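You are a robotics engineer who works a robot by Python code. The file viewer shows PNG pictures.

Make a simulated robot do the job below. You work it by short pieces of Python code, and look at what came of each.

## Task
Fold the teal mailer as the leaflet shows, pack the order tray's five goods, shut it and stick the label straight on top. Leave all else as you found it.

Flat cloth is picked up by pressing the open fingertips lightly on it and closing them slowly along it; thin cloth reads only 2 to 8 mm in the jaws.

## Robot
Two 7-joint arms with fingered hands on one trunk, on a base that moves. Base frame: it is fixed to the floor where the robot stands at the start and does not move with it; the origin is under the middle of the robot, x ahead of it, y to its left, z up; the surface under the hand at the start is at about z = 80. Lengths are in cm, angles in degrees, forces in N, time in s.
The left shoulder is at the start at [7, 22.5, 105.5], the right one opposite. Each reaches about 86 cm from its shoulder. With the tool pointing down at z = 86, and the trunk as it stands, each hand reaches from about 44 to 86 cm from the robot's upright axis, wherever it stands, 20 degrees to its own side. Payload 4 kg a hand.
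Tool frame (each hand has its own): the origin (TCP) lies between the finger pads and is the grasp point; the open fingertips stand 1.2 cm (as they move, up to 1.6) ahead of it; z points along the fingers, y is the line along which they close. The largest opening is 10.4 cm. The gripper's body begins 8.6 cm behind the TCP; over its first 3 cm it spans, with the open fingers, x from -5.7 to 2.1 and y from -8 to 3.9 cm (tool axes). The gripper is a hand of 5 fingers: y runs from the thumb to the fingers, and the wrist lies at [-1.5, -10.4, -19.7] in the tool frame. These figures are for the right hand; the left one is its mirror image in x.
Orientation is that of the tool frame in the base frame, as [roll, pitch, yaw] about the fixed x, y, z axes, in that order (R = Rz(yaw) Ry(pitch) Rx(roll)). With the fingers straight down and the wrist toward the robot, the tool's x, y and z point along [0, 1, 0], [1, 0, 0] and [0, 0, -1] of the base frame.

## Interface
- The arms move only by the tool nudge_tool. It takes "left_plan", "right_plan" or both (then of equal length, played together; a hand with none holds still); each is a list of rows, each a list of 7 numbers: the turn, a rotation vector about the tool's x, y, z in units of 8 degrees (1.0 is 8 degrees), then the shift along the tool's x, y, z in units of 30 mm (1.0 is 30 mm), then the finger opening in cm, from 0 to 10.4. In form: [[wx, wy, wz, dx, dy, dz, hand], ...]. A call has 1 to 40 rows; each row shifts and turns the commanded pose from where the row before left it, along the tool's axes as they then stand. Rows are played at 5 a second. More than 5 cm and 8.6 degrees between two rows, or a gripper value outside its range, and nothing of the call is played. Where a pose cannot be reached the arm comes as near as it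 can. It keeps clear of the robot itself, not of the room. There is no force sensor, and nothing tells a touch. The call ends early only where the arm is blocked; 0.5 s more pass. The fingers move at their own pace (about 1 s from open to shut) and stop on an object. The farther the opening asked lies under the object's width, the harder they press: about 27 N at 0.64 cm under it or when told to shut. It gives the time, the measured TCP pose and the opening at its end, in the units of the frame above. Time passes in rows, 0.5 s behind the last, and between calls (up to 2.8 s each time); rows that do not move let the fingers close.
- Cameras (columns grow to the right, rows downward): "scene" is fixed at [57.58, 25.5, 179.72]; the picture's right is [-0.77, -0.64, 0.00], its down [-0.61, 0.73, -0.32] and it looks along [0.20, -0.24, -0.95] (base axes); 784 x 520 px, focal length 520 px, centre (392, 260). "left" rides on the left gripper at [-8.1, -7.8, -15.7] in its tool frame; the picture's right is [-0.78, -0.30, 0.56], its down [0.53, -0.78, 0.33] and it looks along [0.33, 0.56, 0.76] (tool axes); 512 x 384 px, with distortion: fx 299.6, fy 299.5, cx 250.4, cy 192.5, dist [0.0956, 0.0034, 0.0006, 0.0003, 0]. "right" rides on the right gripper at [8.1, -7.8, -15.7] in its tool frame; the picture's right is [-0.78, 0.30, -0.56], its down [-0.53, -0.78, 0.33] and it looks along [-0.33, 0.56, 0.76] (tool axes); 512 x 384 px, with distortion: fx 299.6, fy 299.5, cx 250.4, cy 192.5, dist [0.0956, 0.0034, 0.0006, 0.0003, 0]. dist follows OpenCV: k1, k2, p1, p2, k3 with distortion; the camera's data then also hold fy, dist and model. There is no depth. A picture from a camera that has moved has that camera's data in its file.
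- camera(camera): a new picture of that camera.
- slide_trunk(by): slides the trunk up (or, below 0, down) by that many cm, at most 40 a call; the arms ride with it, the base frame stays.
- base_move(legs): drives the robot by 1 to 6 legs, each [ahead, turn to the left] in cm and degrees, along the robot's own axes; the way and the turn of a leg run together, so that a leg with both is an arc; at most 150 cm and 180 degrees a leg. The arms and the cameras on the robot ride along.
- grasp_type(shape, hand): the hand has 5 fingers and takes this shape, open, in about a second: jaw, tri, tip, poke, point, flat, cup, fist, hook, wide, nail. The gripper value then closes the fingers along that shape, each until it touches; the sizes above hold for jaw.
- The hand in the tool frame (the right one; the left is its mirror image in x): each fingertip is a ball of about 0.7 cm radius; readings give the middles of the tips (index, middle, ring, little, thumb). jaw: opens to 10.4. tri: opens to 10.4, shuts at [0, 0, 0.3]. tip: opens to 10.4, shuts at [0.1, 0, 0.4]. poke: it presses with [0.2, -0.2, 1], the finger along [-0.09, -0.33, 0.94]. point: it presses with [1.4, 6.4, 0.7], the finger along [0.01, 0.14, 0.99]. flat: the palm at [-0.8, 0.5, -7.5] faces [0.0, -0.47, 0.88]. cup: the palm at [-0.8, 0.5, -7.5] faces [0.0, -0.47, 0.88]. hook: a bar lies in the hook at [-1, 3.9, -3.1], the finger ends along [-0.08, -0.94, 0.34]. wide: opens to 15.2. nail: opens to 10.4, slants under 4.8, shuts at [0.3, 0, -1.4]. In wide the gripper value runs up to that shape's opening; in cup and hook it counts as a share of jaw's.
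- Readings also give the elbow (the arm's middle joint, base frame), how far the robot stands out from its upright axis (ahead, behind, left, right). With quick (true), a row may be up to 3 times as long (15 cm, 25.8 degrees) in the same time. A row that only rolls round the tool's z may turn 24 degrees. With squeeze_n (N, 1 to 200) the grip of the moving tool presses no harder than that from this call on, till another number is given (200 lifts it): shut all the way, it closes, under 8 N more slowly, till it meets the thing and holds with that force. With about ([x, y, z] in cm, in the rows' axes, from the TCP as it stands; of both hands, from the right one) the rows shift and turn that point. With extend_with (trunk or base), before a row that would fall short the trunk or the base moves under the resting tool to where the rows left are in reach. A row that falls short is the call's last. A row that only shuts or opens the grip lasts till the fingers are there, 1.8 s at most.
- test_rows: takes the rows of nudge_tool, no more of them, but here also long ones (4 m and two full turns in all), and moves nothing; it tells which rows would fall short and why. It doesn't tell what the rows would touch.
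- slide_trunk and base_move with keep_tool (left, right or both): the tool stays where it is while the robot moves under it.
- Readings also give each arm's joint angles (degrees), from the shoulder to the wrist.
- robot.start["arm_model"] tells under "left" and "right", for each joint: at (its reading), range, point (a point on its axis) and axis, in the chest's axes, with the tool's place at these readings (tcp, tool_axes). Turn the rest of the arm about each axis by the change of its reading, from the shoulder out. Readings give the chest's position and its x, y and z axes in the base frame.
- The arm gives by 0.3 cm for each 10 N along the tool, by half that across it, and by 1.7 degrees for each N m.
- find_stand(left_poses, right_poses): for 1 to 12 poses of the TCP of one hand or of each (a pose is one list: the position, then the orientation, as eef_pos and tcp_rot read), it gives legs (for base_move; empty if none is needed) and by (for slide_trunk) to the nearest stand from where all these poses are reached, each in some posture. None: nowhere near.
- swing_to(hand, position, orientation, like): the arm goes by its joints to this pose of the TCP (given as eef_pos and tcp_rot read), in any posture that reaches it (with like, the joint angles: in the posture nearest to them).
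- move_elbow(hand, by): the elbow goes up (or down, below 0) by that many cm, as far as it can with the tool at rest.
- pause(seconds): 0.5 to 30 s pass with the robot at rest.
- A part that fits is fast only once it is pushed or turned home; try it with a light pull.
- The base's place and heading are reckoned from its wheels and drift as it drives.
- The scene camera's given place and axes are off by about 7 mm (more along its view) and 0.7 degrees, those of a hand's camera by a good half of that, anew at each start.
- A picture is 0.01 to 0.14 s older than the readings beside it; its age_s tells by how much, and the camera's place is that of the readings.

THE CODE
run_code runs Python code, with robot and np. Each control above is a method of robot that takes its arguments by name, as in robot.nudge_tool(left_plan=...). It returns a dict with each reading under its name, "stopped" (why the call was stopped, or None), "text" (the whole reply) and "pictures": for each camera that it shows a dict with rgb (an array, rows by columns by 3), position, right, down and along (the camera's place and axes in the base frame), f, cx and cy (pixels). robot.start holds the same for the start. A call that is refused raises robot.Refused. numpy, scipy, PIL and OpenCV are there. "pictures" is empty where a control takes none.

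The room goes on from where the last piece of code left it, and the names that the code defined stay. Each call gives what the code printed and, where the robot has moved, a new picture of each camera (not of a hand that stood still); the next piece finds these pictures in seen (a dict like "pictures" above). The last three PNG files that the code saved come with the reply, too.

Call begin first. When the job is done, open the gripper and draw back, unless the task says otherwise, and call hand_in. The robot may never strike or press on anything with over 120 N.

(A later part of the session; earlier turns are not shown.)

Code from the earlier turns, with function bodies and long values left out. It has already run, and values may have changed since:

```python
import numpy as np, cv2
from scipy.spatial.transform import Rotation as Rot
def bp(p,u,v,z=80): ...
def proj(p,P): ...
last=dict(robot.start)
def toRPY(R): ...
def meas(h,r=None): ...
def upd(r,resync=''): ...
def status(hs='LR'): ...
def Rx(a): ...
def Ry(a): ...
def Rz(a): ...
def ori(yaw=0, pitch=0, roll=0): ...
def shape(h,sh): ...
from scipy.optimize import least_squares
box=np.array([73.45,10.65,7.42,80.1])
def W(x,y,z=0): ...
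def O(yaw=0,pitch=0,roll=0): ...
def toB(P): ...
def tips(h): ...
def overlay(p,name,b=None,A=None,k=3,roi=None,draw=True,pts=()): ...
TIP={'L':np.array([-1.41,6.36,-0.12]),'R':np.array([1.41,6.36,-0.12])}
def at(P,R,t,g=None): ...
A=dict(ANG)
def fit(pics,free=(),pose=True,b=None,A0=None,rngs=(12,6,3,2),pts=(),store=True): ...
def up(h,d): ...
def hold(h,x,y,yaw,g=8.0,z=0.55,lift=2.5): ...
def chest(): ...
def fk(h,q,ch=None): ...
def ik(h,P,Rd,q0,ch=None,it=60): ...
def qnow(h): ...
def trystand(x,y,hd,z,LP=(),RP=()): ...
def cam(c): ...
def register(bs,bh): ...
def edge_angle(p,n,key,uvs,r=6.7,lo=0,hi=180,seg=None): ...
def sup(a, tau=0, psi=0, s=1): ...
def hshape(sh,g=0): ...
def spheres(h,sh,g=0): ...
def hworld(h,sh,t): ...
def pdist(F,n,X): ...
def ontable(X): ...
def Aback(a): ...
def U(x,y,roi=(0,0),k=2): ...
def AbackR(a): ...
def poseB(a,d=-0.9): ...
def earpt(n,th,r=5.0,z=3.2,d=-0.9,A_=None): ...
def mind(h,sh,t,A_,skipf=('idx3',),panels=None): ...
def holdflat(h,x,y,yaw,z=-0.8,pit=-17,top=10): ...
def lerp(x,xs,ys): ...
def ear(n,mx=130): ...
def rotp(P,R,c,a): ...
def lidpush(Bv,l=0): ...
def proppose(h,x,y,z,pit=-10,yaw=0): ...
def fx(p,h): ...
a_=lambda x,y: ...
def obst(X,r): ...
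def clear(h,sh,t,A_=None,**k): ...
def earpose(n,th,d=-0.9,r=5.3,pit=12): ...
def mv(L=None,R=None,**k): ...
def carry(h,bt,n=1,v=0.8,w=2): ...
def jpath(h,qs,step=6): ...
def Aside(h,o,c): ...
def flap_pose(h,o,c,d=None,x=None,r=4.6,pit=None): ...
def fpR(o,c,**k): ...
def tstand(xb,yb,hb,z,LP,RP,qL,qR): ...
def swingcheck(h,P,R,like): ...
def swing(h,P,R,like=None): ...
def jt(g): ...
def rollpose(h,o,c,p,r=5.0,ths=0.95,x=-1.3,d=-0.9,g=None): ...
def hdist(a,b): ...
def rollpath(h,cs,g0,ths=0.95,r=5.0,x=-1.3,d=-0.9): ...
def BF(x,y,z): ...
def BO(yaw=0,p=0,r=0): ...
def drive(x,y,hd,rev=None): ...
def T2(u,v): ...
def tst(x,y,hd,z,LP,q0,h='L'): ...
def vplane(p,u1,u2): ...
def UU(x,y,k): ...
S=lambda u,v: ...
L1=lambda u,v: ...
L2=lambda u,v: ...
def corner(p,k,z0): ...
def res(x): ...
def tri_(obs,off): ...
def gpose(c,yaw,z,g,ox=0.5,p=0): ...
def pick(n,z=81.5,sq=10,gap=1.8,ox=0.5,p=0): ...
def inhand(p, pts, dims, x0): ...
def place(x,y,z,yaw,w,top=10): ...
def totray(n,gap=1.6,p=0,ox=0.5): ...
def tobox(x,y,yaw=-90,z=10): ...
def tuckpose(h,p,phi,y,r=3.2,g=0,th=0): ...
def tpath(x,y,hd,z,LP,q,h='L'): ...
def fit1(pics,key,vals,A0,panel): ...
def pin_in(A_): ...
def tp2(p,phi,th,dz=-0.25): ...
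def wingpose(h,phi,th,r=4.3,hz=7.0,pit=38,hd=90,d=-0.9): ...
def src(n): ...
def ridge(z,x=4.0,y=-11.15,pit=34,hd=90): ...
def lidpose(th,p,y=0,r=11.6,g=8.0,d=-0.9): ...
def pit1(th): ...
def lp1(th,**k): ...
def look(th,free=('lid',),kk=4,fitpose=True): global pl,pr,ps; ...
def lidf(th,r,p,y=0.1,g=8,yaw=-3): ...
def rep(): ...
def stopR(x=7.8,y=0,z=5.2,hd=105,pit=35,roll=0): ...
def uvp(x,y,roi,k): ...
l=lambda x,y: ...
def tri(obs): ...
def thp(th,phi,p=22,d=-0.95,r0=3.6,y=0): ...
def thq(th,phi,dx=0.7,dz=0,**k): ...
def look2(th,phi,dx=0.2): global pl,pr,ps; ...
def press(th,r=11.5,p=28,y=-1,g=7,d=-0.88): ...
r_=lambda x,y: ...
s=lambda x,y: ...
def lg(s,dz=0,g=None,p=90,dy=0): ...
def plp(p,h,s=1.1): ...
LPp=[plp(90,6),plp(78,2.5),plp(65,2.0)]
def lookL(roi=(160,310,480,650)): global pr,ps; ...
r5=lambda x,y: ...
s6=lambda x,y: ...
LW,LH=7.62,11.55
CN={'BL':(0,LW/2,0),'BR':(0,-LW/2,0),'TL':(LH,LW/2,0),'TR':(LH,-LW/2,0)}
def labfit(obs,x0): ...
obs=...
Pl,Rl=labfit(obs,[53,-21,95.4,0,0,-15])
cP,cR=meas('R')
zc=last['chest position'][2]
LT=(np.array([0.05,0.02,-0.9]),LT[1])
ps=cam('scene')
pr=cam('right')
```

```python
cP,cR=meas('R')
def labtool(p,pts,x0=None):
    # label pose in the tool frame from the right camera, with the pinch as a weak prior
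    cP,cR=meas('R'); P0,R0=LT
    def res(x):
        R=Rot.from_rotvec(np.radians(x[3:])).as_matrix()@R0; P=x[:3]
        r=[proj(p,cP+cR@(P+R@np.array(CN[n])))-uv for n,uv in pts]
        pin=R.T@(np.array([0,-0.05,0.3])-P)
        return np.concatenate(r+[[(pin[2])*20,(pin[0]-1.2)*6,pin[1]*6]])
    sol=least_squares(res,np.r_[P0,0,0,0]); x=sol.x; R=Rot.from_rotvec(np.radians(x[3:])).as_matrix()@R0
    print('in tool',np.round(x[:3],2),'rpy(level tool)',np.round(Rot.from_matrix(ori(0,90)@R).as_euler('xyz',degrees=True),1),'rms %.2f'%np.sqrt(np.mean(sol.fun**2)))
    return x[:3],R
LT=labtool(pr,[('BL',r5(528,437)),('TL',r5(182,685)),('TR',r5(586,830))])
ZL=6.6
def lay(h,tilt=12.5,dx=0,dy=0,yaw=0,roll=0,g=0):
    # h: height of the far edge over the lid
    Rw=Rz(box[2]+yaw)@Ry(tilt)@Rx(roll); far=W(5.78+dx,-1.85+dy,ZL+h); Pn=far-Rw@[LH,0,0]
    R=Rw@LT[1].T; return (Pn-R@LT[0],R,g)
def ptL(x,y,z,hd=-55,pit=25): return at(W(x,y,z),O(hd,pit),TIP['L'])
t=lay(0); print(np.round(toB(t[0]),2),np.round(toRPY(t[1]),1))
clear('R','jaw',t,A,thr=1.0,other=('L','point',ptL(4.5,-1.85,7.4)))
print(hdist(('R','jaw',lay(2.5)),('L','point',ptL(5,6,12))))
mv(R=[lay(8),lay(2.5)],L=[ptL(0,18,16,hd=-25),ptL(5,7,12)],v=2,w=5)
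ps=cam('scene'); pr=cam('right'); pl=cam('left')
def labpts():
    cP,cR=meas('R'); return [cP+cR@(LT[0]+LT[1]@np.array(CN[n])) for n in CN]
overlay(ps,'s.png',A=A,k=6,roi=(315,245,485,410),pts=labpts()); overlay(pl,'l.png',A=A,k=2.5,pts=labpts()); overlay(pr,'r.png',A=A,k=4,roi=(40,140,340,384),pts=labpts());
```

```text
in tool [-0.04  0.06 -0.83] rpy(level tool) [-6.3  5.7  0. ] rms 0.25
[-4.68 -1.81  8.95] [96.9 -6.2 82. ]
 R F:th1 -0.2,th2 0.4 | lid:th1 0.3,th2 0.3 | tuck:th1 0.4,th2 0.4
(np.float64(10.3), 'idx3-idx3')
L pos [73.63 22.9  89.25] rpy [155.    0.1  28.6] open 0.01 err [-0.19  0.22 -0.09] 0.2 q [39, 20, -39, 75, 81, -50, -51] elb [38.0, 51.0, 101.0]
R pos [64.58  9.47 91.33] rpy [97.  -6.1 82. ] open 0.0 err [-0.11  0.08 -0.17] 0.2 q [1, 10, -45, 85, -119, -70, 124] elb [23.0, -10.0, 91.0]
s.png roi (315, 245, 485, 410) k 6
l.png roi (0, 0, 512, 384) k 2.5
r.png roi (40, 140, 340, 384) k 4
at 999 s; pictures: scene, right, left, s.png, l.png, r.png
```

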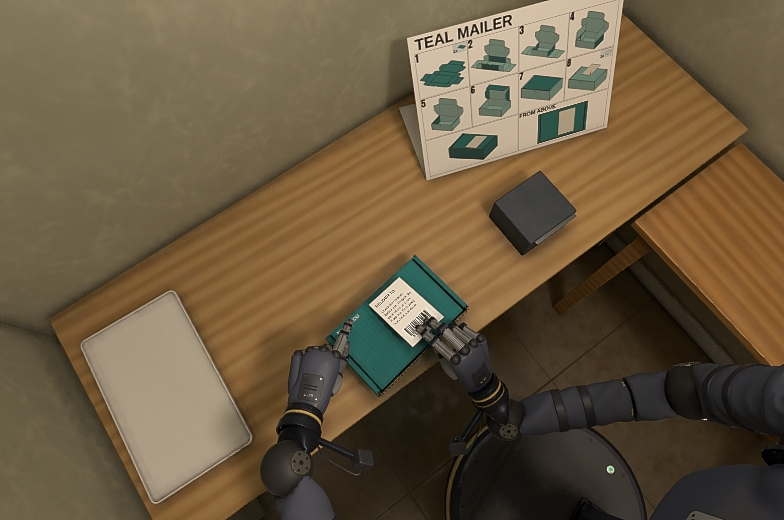

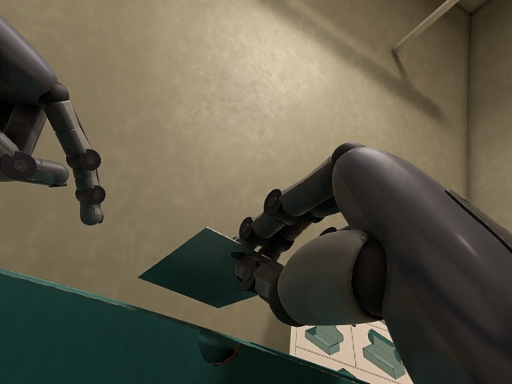

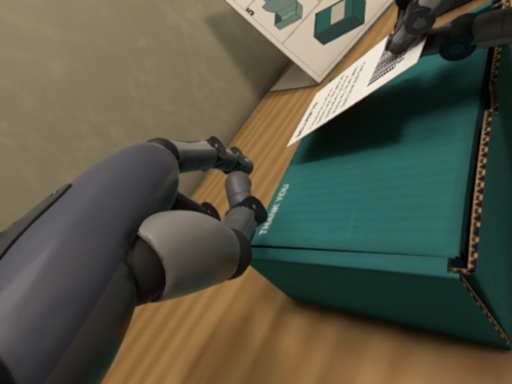

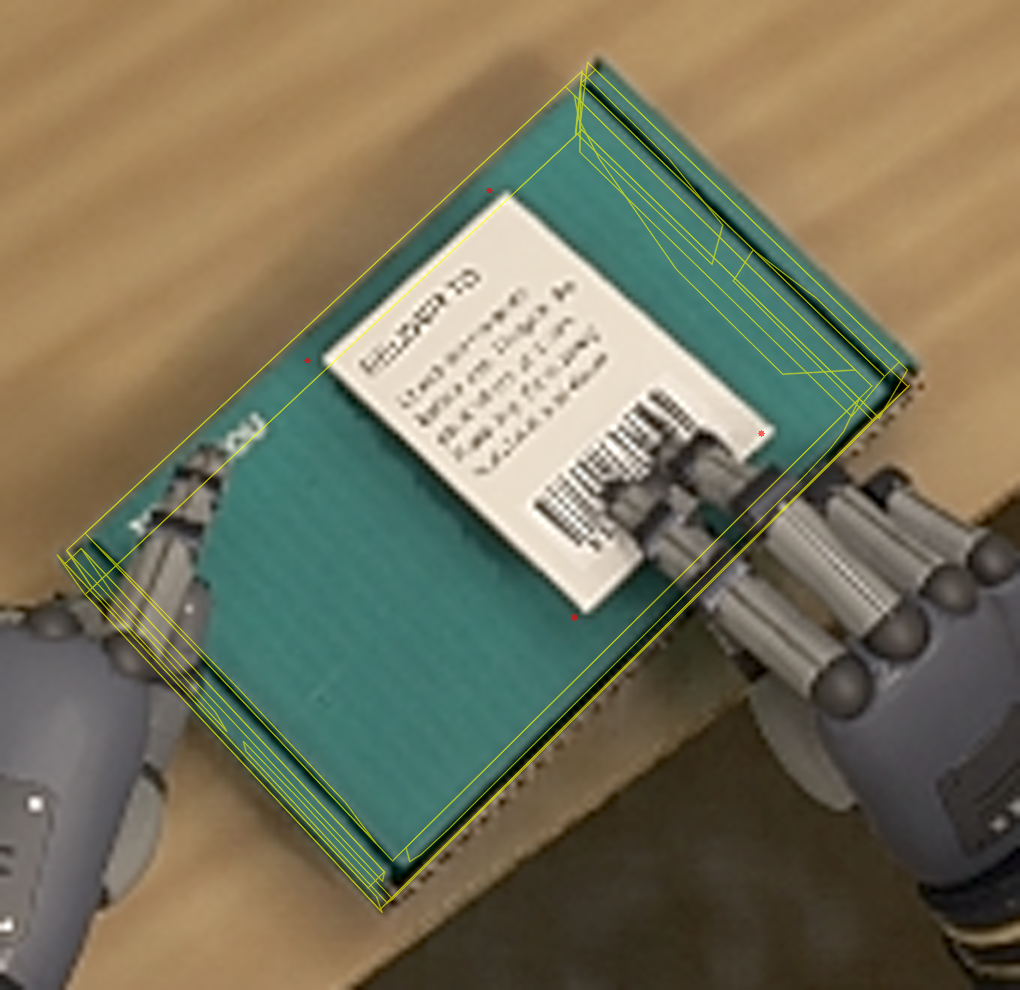

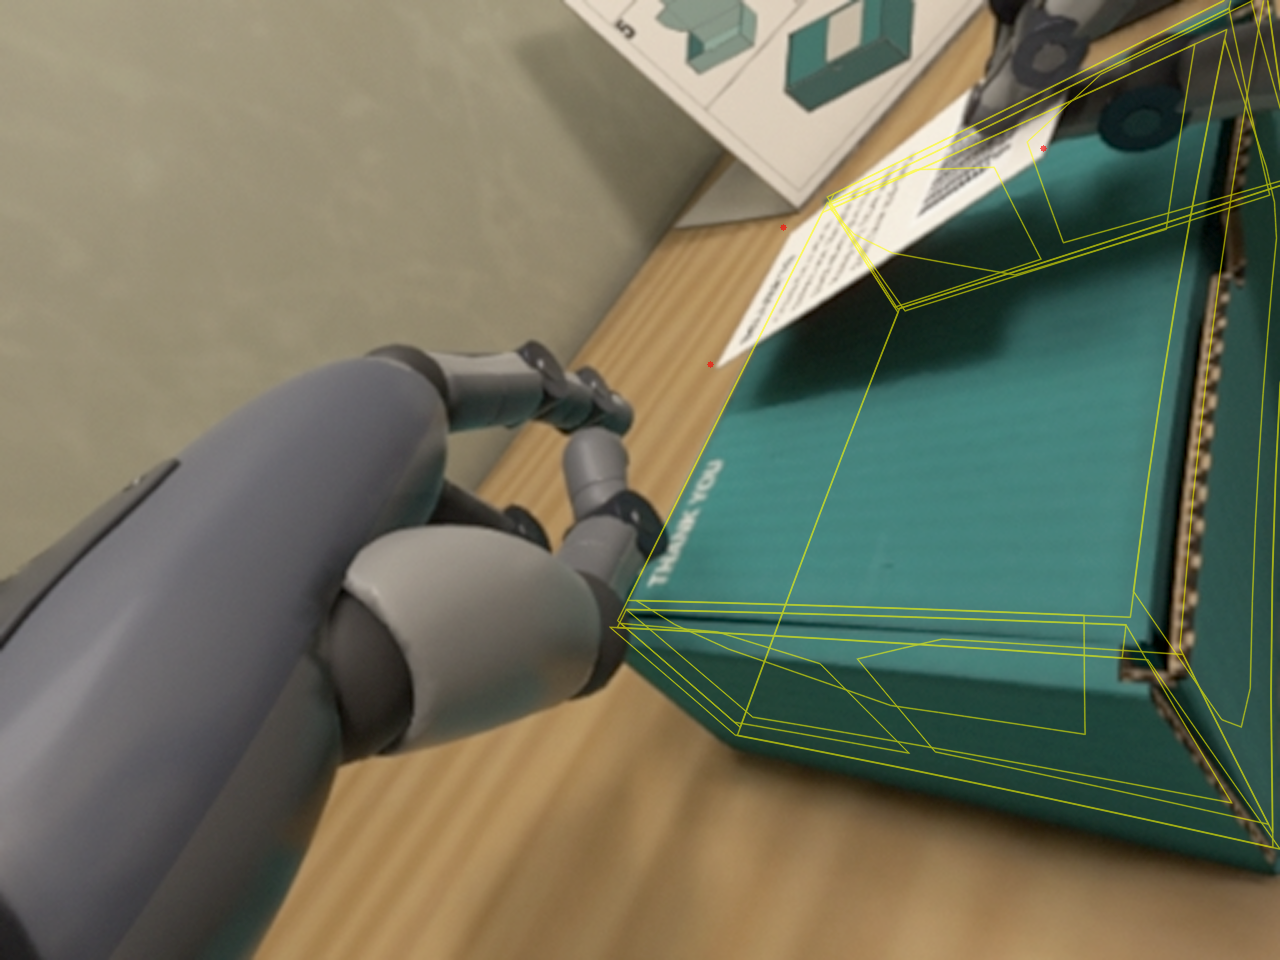

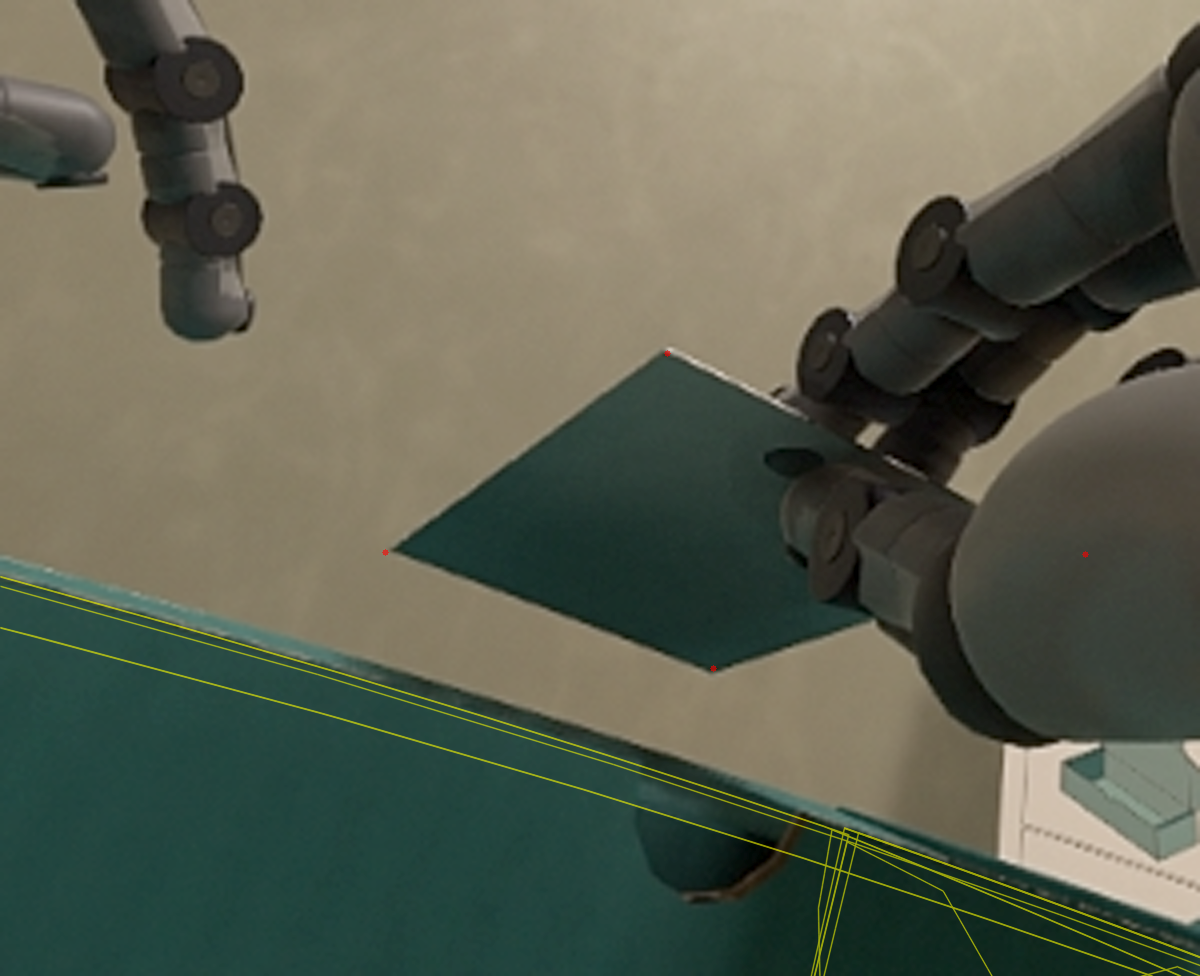

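```python
sb=lambda x,y:uvp(x,y,(315,245),6)
def cornerframe(P):  # BL(back-left), BR, FR, FL
    P=np.array(P); c=P.mean(0); v=((P[0]-P[1])+(P[3]-P[2]))/2; u=((P[0]-P[3])+(P[1]-P[2]))/2
    return c,np.degrees(np.arctan2(v[1],v[0]))-90,np.degrees(np.arctan2(u[1],u[0])),np.linalg.norm(u),np.linalg.norm(v)
outer=[bp(ps,*sb(*q),box[3]+6.8) for q in ((60,556),(599,59),(921,368),(381,910))]
lidc=[bp(ps,*sb(*q),box[3]+6.7) for q in ((97,540),(583,84),(893,385),(400,868))]
for P in (outer,lidc): print([np.round(v,2) for v in cornerframe(P)], np.round(toB(P),2).tolist())
LP_=dict(zip(CN,labpts()))
lab=[bp(ps,*sb(*q),LP_[n][2]) for n,q in (('TL',(321,358)),('TR',(507,190)),('BR',(776,431)),('BL',(584,614)))]
print([np.round(v,2) for v in cornerframe(lab)], np.round(toB(lab),2).tolist())
print('kin',np.round(toB([LP_[n] for n in ('TL','TR','BR','BL')]),2).tolist())
l25=lambda x,y:uvp(x,y,(0,0),2.5)
for n,a,b in (('TL',(717,368),(321,358)),('TR',(786,233),(507,190)),('BL',(1046,154),(584,614))):
    X,e=tri([(pl,l25(*a)),(ps,sb(*b))]); print(n,np.round(toB(X),2),e)
for n,a,b in (('box FL',(1150,697),(381,910)),('lid FL',(1155,645),(400,868))):
    X,e=tri([(pl,l25(*a)),(ps,sb(*b))]); print(n,np.round(toB(X),2),e)
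b3,_=fit([pl,pr],store=False); b4,_=fit([pl],store=False)
```

```text
[array([69.3 , 10.54, 86.85]), np.float64(-6.58), np.float64(-7.0), np.float64(14.08), np.float64(22.9)] [[6.85, 11.21, 6.8], [6.75, -11.59, 6.8], [-7.22, -11.59, 6.8], [-7.33, 11.41, 6.8]]
[array([69.31, 10.43, 86.75]), np.float64(-6.67), np.float64(-6.93), np.float64(13.41), np.float64(20.78)] [[6.46, 10.08, 6.7], [6.53, -10.66, 6.7], [-6.98, -10.62, 6.7], [-6.85, 10.19, 6.7]]
[array([69.07,  8.57, 90.22]), np.float64(-7.56), np.float64(-7.0), np.float64(11.42), np.float64(7.7)] [[5.4, 1.68, 8.9], [5.26, -6.0, 8.91], [-5.87, -5.94, 11.44], [-5.75, 1.77, 11.43]]
kin [[5.65, 2.02, 8.9], [5.65, -5.6, 8.91], [-5.62, -5.59, 11.44], [-5.62, 2.03, 11.43]]
TL [5.59 1.74 8.53] [0.17, 0.17]
TR [ 5.59 -5.93  8.54] [0.29, 0.29]
BL [-5.63  1.76 11.15] [0.1, 0.1]
box FL [-7.07 11.52  6.26] [0.25, 0.25]
lid FL [-6.69 10.18  5.55] [0.09, 0.09]
box [69.52 11.2  -7.1  80.05] {} rms 0.06 {'floor': 11, 'B': 9, 'lid': 9, 'oL': 16}
box [69.52 11.2  -7.1  80.05] {} rms 0.06 {'floor': 11, 'B': 9, 'lid': 9, 'oL': 16}
at 999 s; pictures: none, as the robot has not moved
```

```python
ZL=6.77
K=dict(tilt=15.5,dx=0.22,dy=0.08,yaw=0.4)
t=lay(0,**K); print(np.round(toB(t[0]),2)); clear('R','jaw',t,A,thr=1.0)
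mv(R=[lay(2.0,**K),lay(0.7,**K)],L=[ptL(5,3,12),ptL(4.6,1,11)],v=0.8,w=2)
ps=cam('scene'); pr=cam('right'); pl=cam('left')
overlay(ps,'s.png',A=A,k=6,roi=(315,245,485,410),pts=labpts(),draw=False); overlay(pl,'l.png',A=A,k=4,roi=(220,0,512,250),pts=labpts()+[tips('L')[0]],draw=False); overlay(pr,'r.png',A=A,k=4,roi=(40,140,340,384),pts=labpts(),draw=False);
print('kin',np.round(toB(labpts()),2).tolist())
```

```text
[-4.32 -1.8   9.66]
 R F:th1 0.7
L pos [72.75 16.78 88.31] rpy [155.2  -0.1  28.5] open 0.01 err [ 0.02  0.01 -0.03] 0.2 q [38, 15, -43, 76, 74, -46, -45] elb [38.0, 48.0, 100.0]
R pos [64.72  9.49 90.43] rpy [99.8 -6.  82.3] open 0.0 err [-0.33  0.14  0.02] 0.2 q [0, 11, -45, 86, -117, -68, 123] elb [23.0, -10.0, 91.0]
s.png roi (315, 245, 485, 410) k 6
l.png roi (220, 0, 512, 250) k 4
r.png roi (40, 140, 340, 384) k 4
kin [[-5.51, 2.06, 10.57], [-5.43, -5.56, 10.58], [5.62, 2.17, 7.5], [5.7, -5.45, 7.51]]
at 1001 s; pictures: scene, right, left, s.png, l.png, r.png
```

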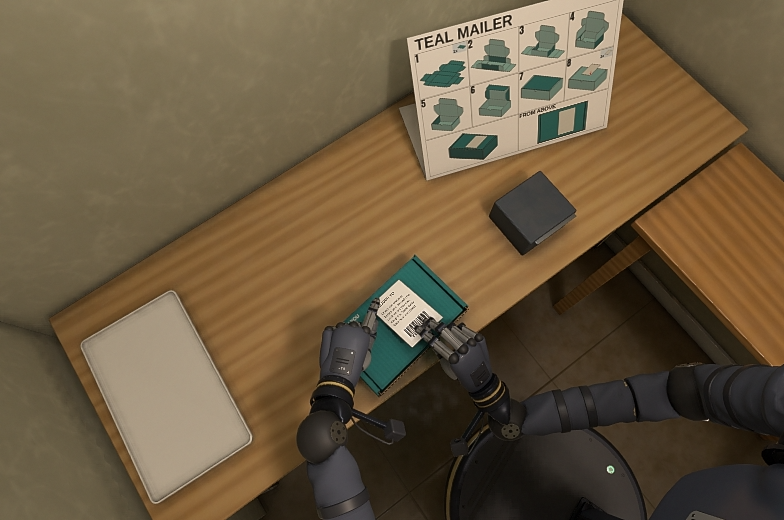

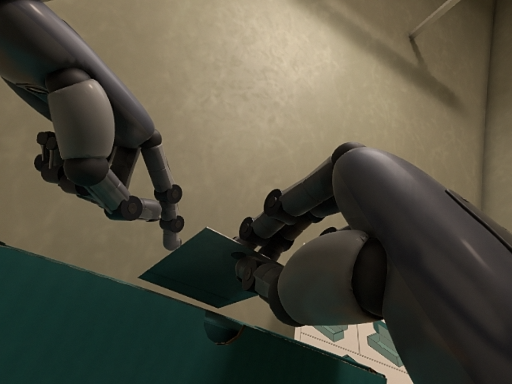

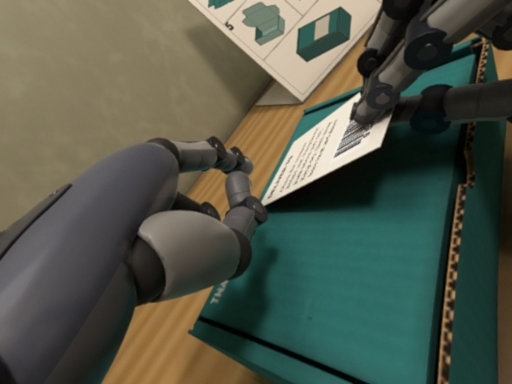

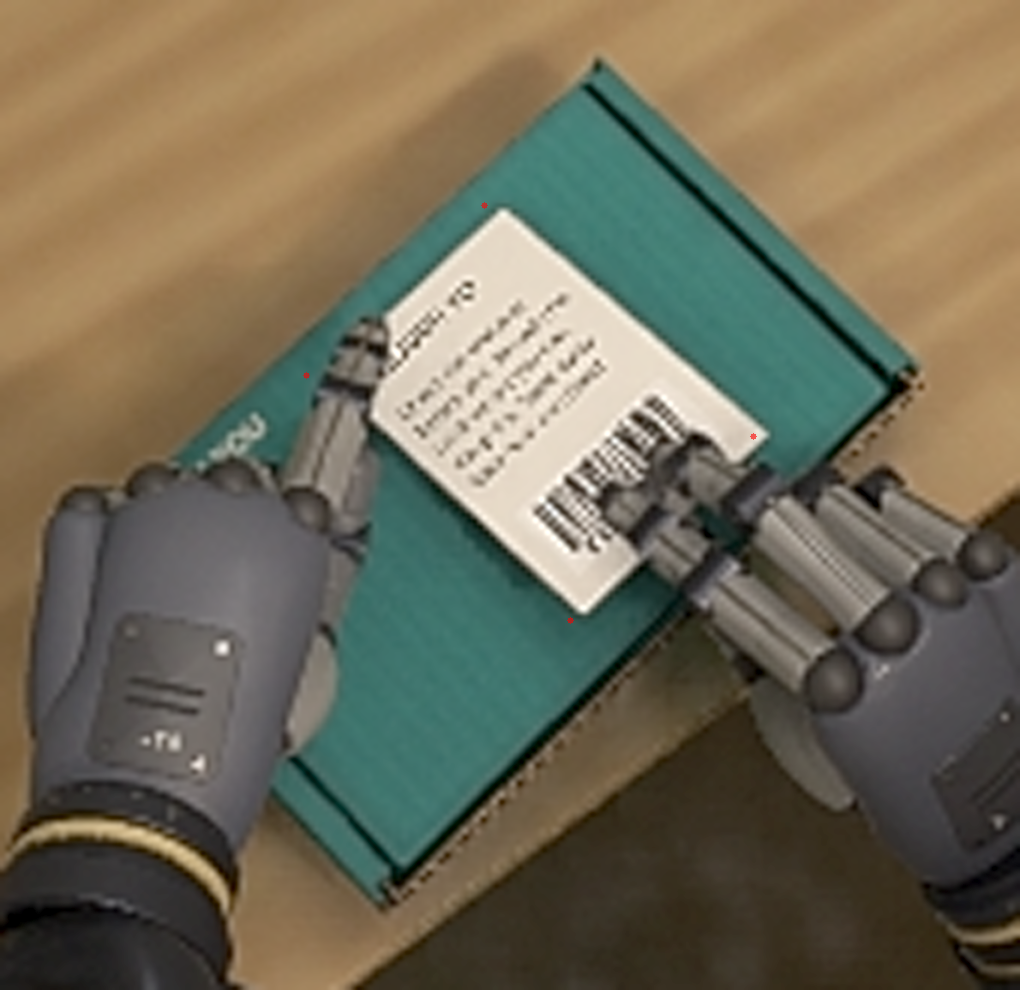

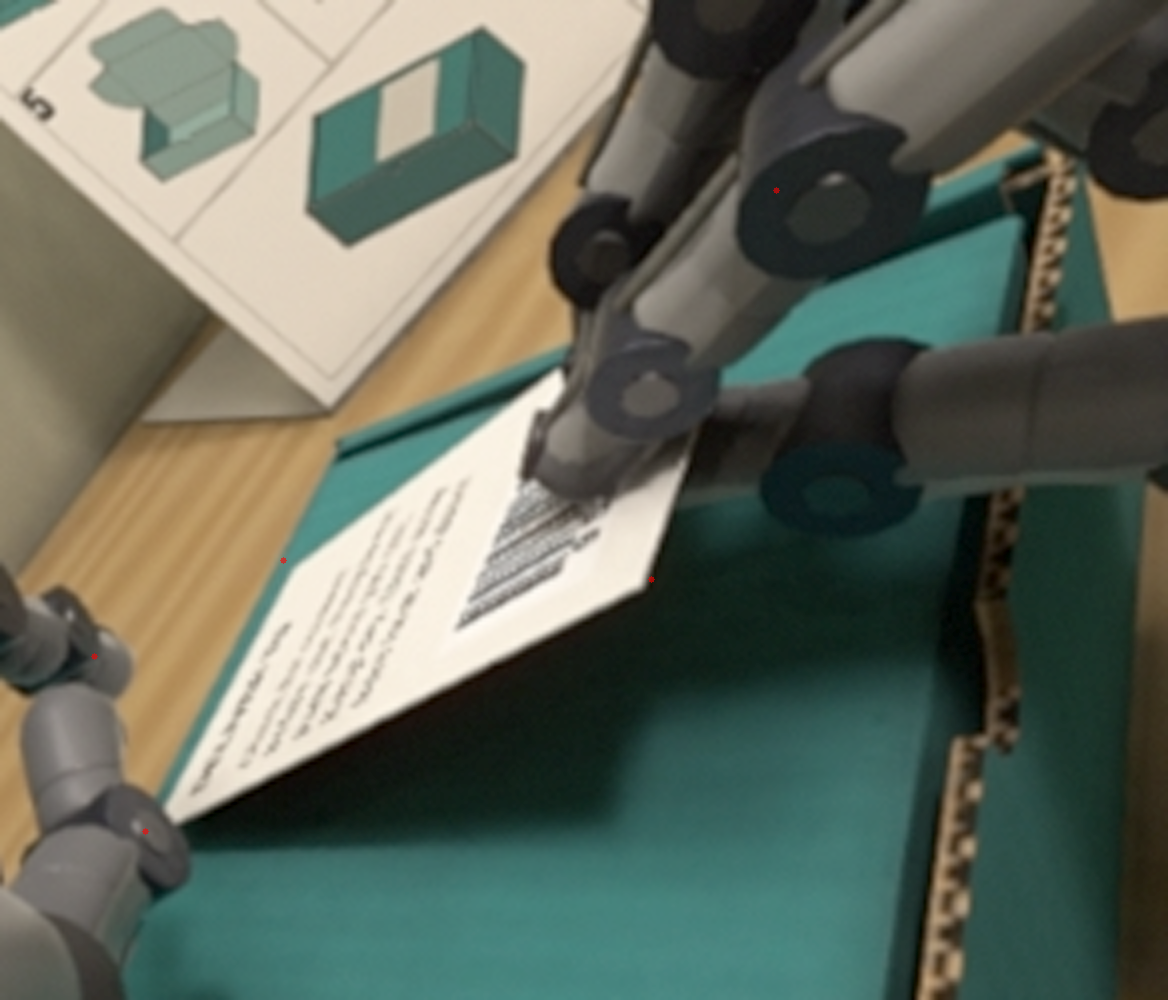

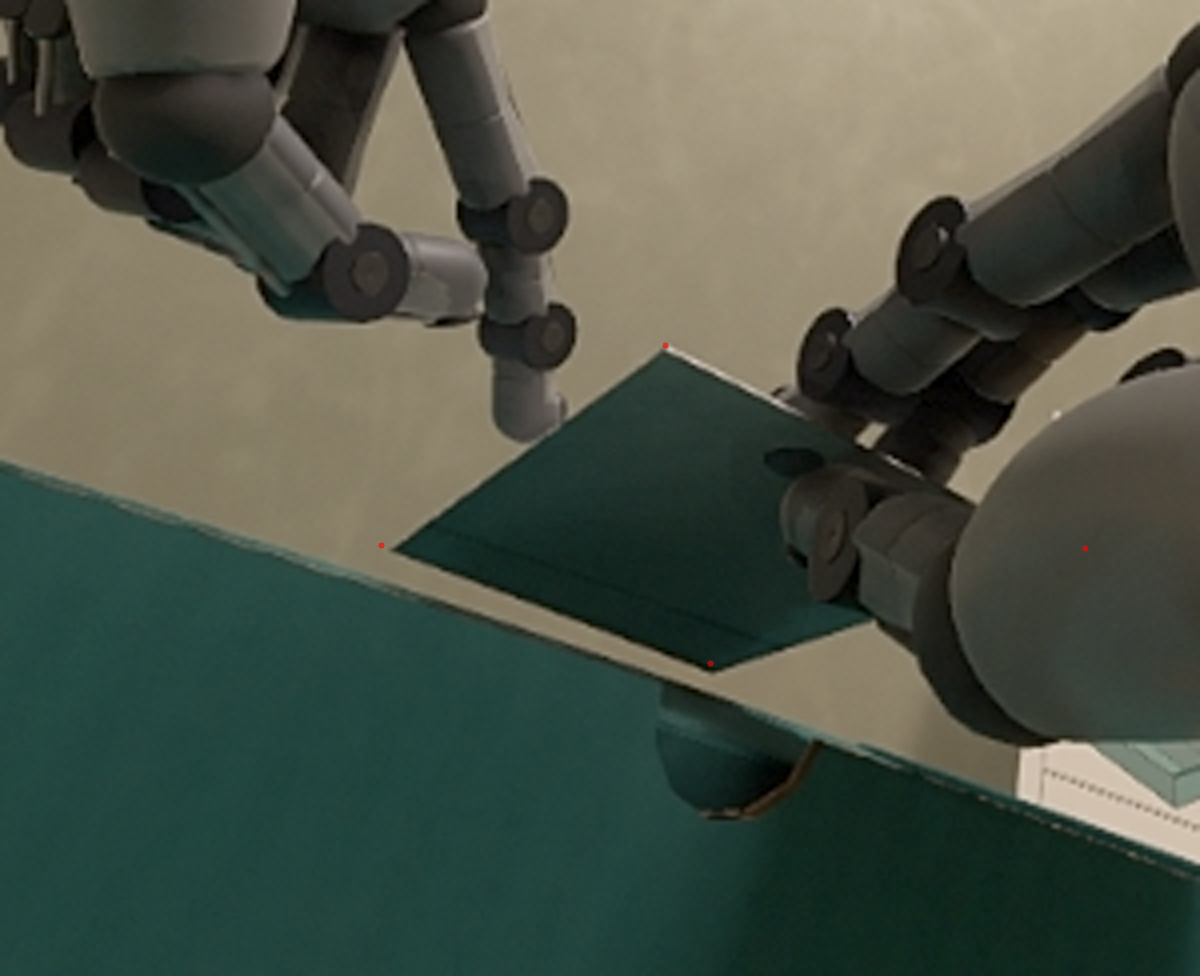

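```python
LP_=dict(zip(CN,labpts()))
cB,hB,_,_,_=cornerframe(outer); hB=-6.7
def inbox(P): return (np.asarray(P)-cB)@Rz(hB)
lab={n:inbox(bp(ps,*sb(*q),LP_[n][2]-0.08)) for n,q in (('TR',(503,207)),('BR',(770,433)),('BL',(581,615)))}
print({k:np.round(v,2).tolist() for k,v in lab.items()})
u=lab['TR']-lab['BR']; v=lab['BL']-lab['BR']; print(np.degrees(np.arctan2(u[1],u[0])),np.degrees(np.arctan2(-v[0],v[1])))
print('lid',np.round(inbox(lidc),2).tolist())
```

```text
{'TR': [5.5, -5.71, 0.63], 'BR': [-5.47, -5.86, 3.7], 'BL': [-5.4, 1.86, 3.69]}
0.7854960772503734 -0.5282713192642133
lid [[6.68, 10.23, -0.1], [6.79, -10.51, -0.1], [-6.72, -10.49, -0.1], [-6.63, 10.32, -0.1]]
at 1001 s; pictures: none, as the robot has not moved
```

```python
K=dict(tilt=15.5,dx=0.49,dy=0.18,yaw=0.3)
mv(R=[lay(0.6,**K),lay(0.0,**K)],L=[ptL(4.8,-0.5,9.8),ptL(4.9,-1.5,8.6)],v=0.35,w=2)
ps=cam('scene'); pr=cam('right'); pl=cam('left')
def views():
    overlay(ps,'s.png',A=A,k=6,roi=(315,245,485,410),draw=False); overlay(pl,'l.png',A=A,k=4,roi=(180,0,472,250),draw=False); overlay(pr,'r.png',A=A,k=4,roi=(40,140,340,384),draw=False)
    print('Ltip',np.round(toB(tips('L')[0]),2),last['left_fingertips'][0])
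views(); print('kin',np.round(toB(labpts()),2).tolist())
```

```text
L pos [72.83 14.29 85.89] rpy [155.2  -0.1  28.5] open 0.01 err [ 0.09  0.04 -0.05] 0.2 q [38, 12, -44, 71, 73, -43, -48] elb [38.0, 46.0, 99.0]
R pos [65.19  9.68 89.57] rpy [99.8 -5.9 82.3] open 0.0 err [-0.14  0.24 -0.14] 0.4 q [1, 10, -45, 83, -118, -69, 124] elb [24.0, -10.0, 92.0]
s.png roi (315, 245, 485, 410) k 6
l.png roi (180, 0, 472, 250) k 4
r.png roi (40, 140, 340, 384) k 4
Ltip [ 4.99 -1.55  8.46] [-1.43, 6.34, 0.04]
kin [[-5.07, 2.3, 9.7], [-4.99, -5.32, 9.73], [6.07, 2.4, 6.63], [6.14, -5.22, 6.66]]
at 1003 s; pictures: scene, right, left, s.png, l.png, r.png
```

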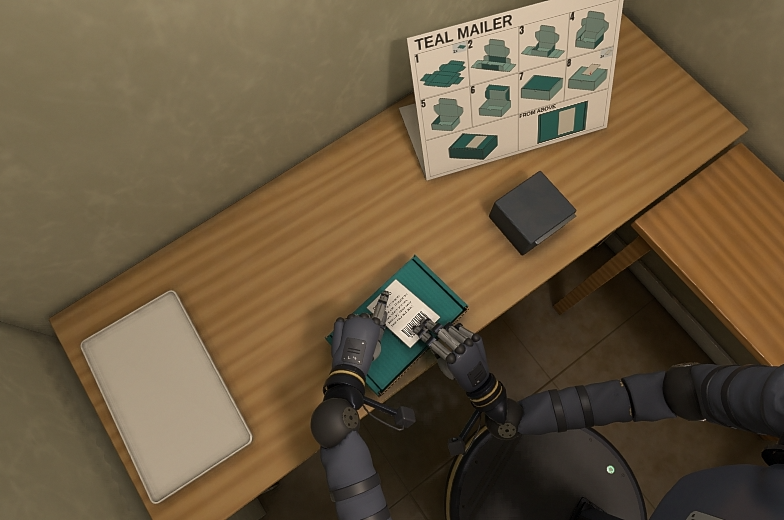

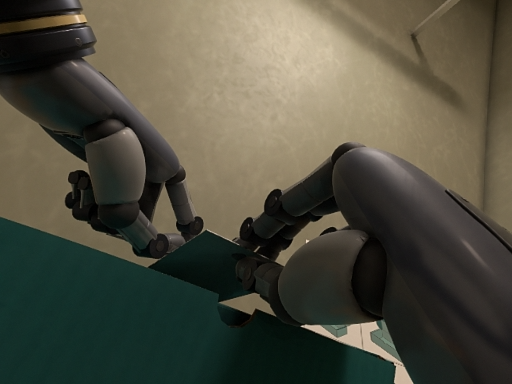

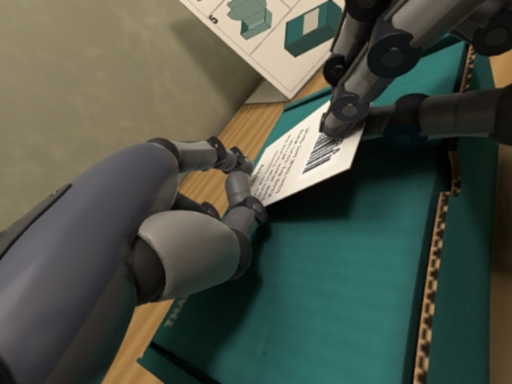

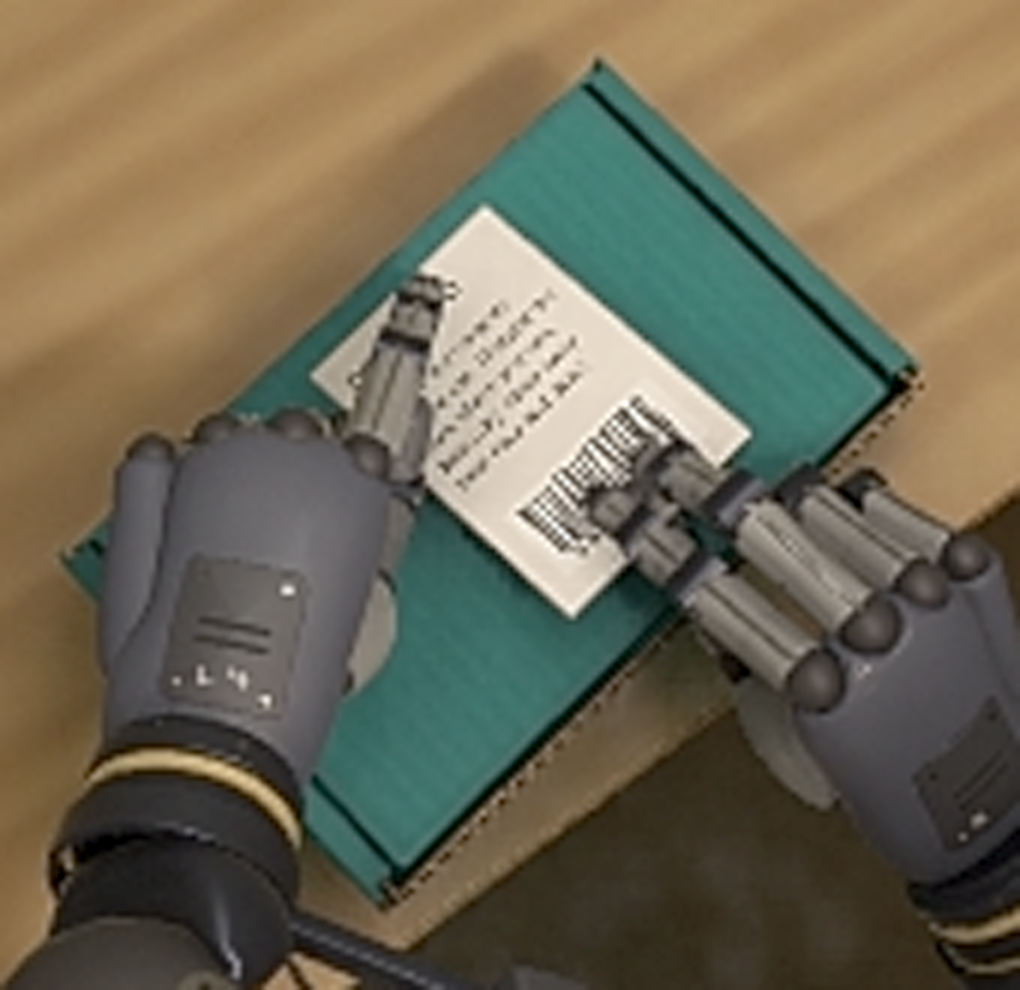

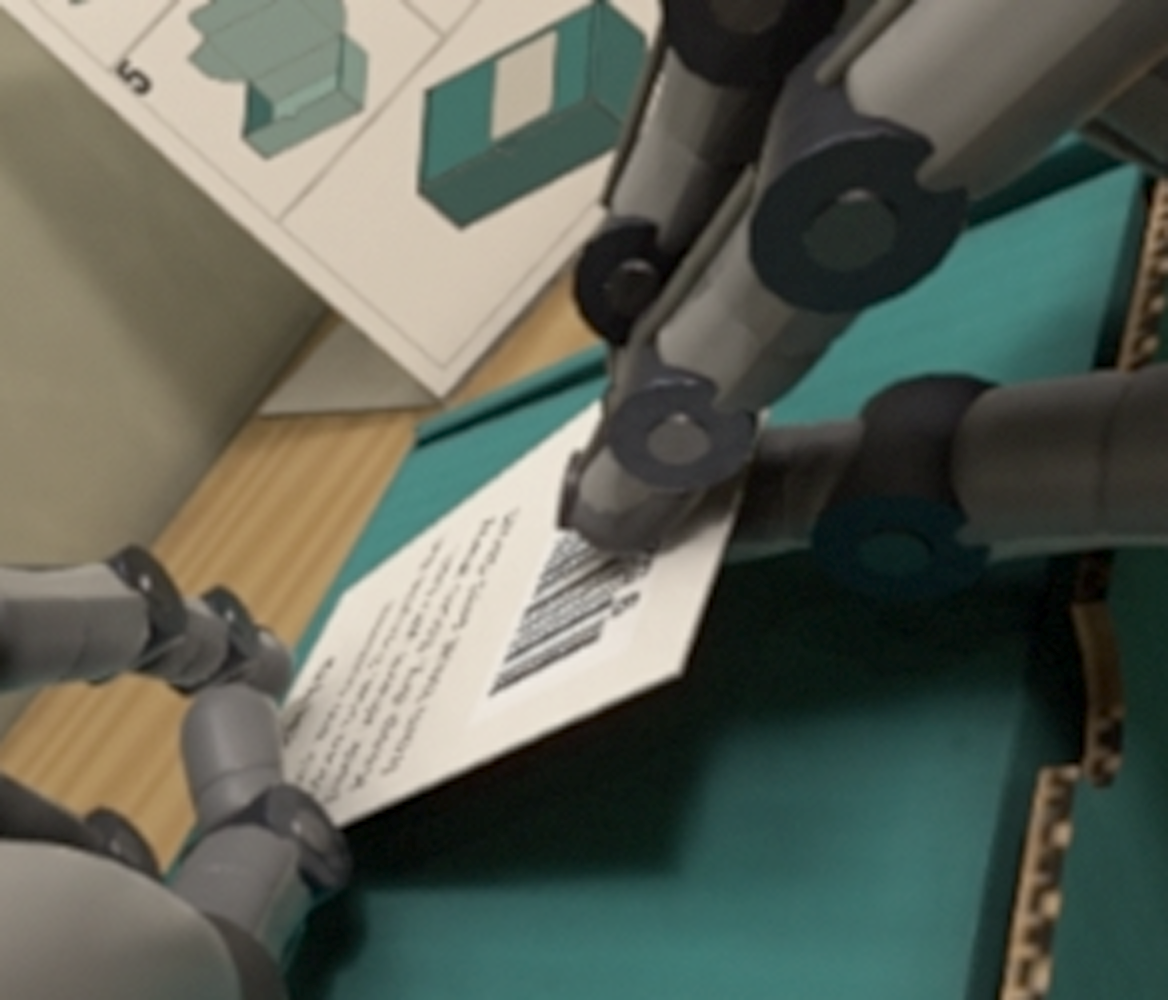

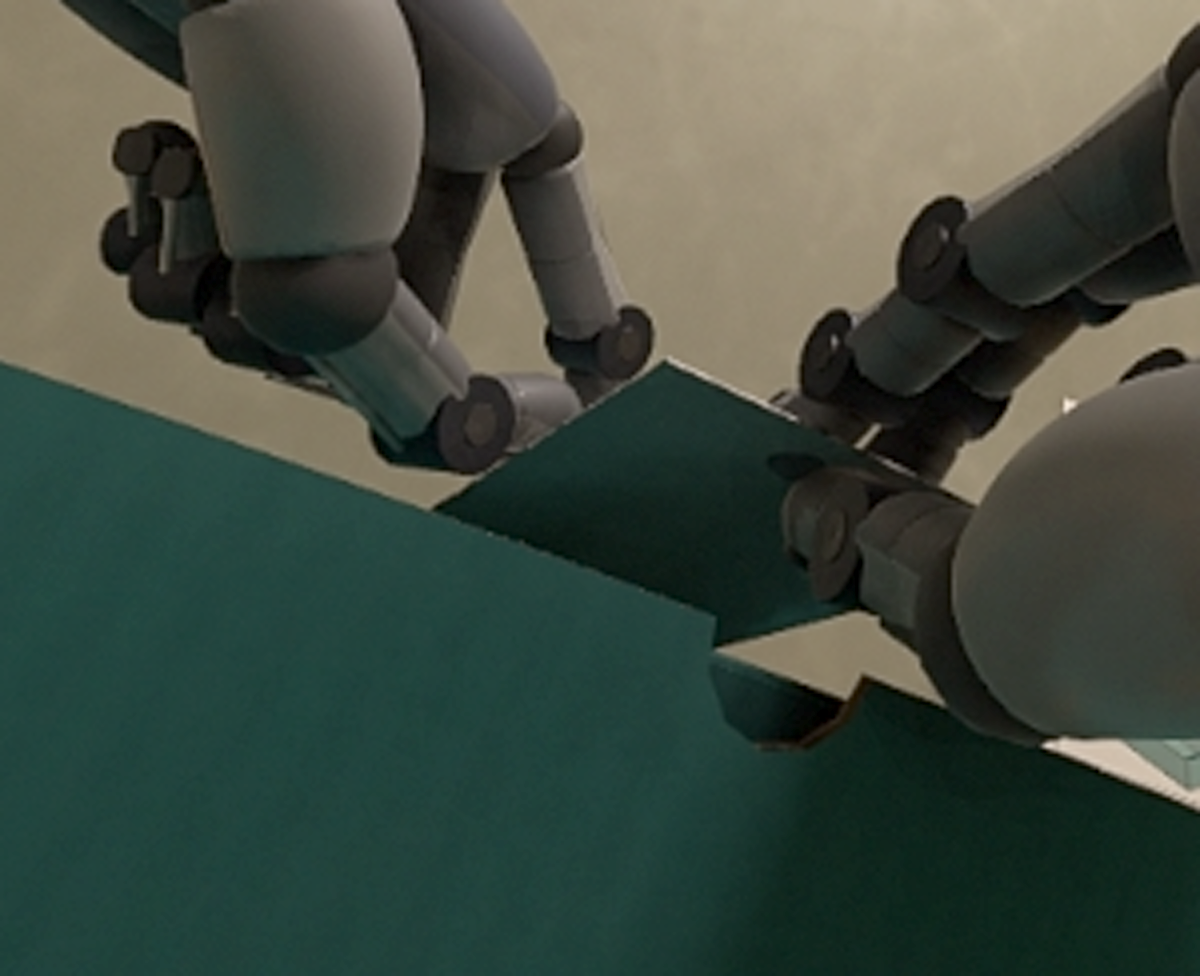

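```python
zs={'TL':6.9,'TR':6.9,'BL':9.7,'BR':9.7}
lab={n:inbox(bp(ps,*sb(*q),box[3]+zs[n])) for n,q in (('TL',(309,375)),('TR',(486,204)),('BR',(752,434)),('BL',(571,618)))}
print({k:np.round(v,2).tolist() for k,v in lab.items()})
print([np.round(v,2) for v in cornerframe([lab[n] for n in ('TL','TR','BR','BL')])])
mv(L=[ptL(4.8,-1.5,8.7,pit=15)],v=0.3,w=3)
print(np.round(toB(tips('L')),2).tolist())
ps=cam('scene'); pr=cam('right'); pl=cam('left'); views()
```

```text
{'TL': [5.9, 2.18, 0.1], 'TR': [6.05, -5.51, 0.1], 'BR': [-5.05, -5.63, 2.9], 'BL': [-5.19, 2.02, 2.9]}
[array([ 0.43, -1.73,  1.5 ]), np.float64(1.05), np.float64(0.76), np.float64(11.44), np.float64(7.67)]
L pos [72.46 14.57 87.12] rpy [165.2   0.2  28.6] open 0.01 err [-0.   -0.03  0.05] 0.3 q [43, 11, -48, 73, 63, -51, -33] elb [40.0, 46.0, 101.0]
[[4.82, -1.61, 8.66], [1.96, 6.52, 12.4], [2.96, 7.75, 12.91], [3.96, 8.56, 13.26], [2.26, 1.39, 10.52]]
s.png roi (315, 245, 485, 410) k 6
l.png roi (180, 0, 472, 250) k 4
r.png roi (40, 140, 340, 384) k 4
Ltip [ 4.82 -1.61  8.66] [-1.43, 6.34, 0.04]
at 1005 s; pictures: scene, left, s.png, l.png, r.png
```

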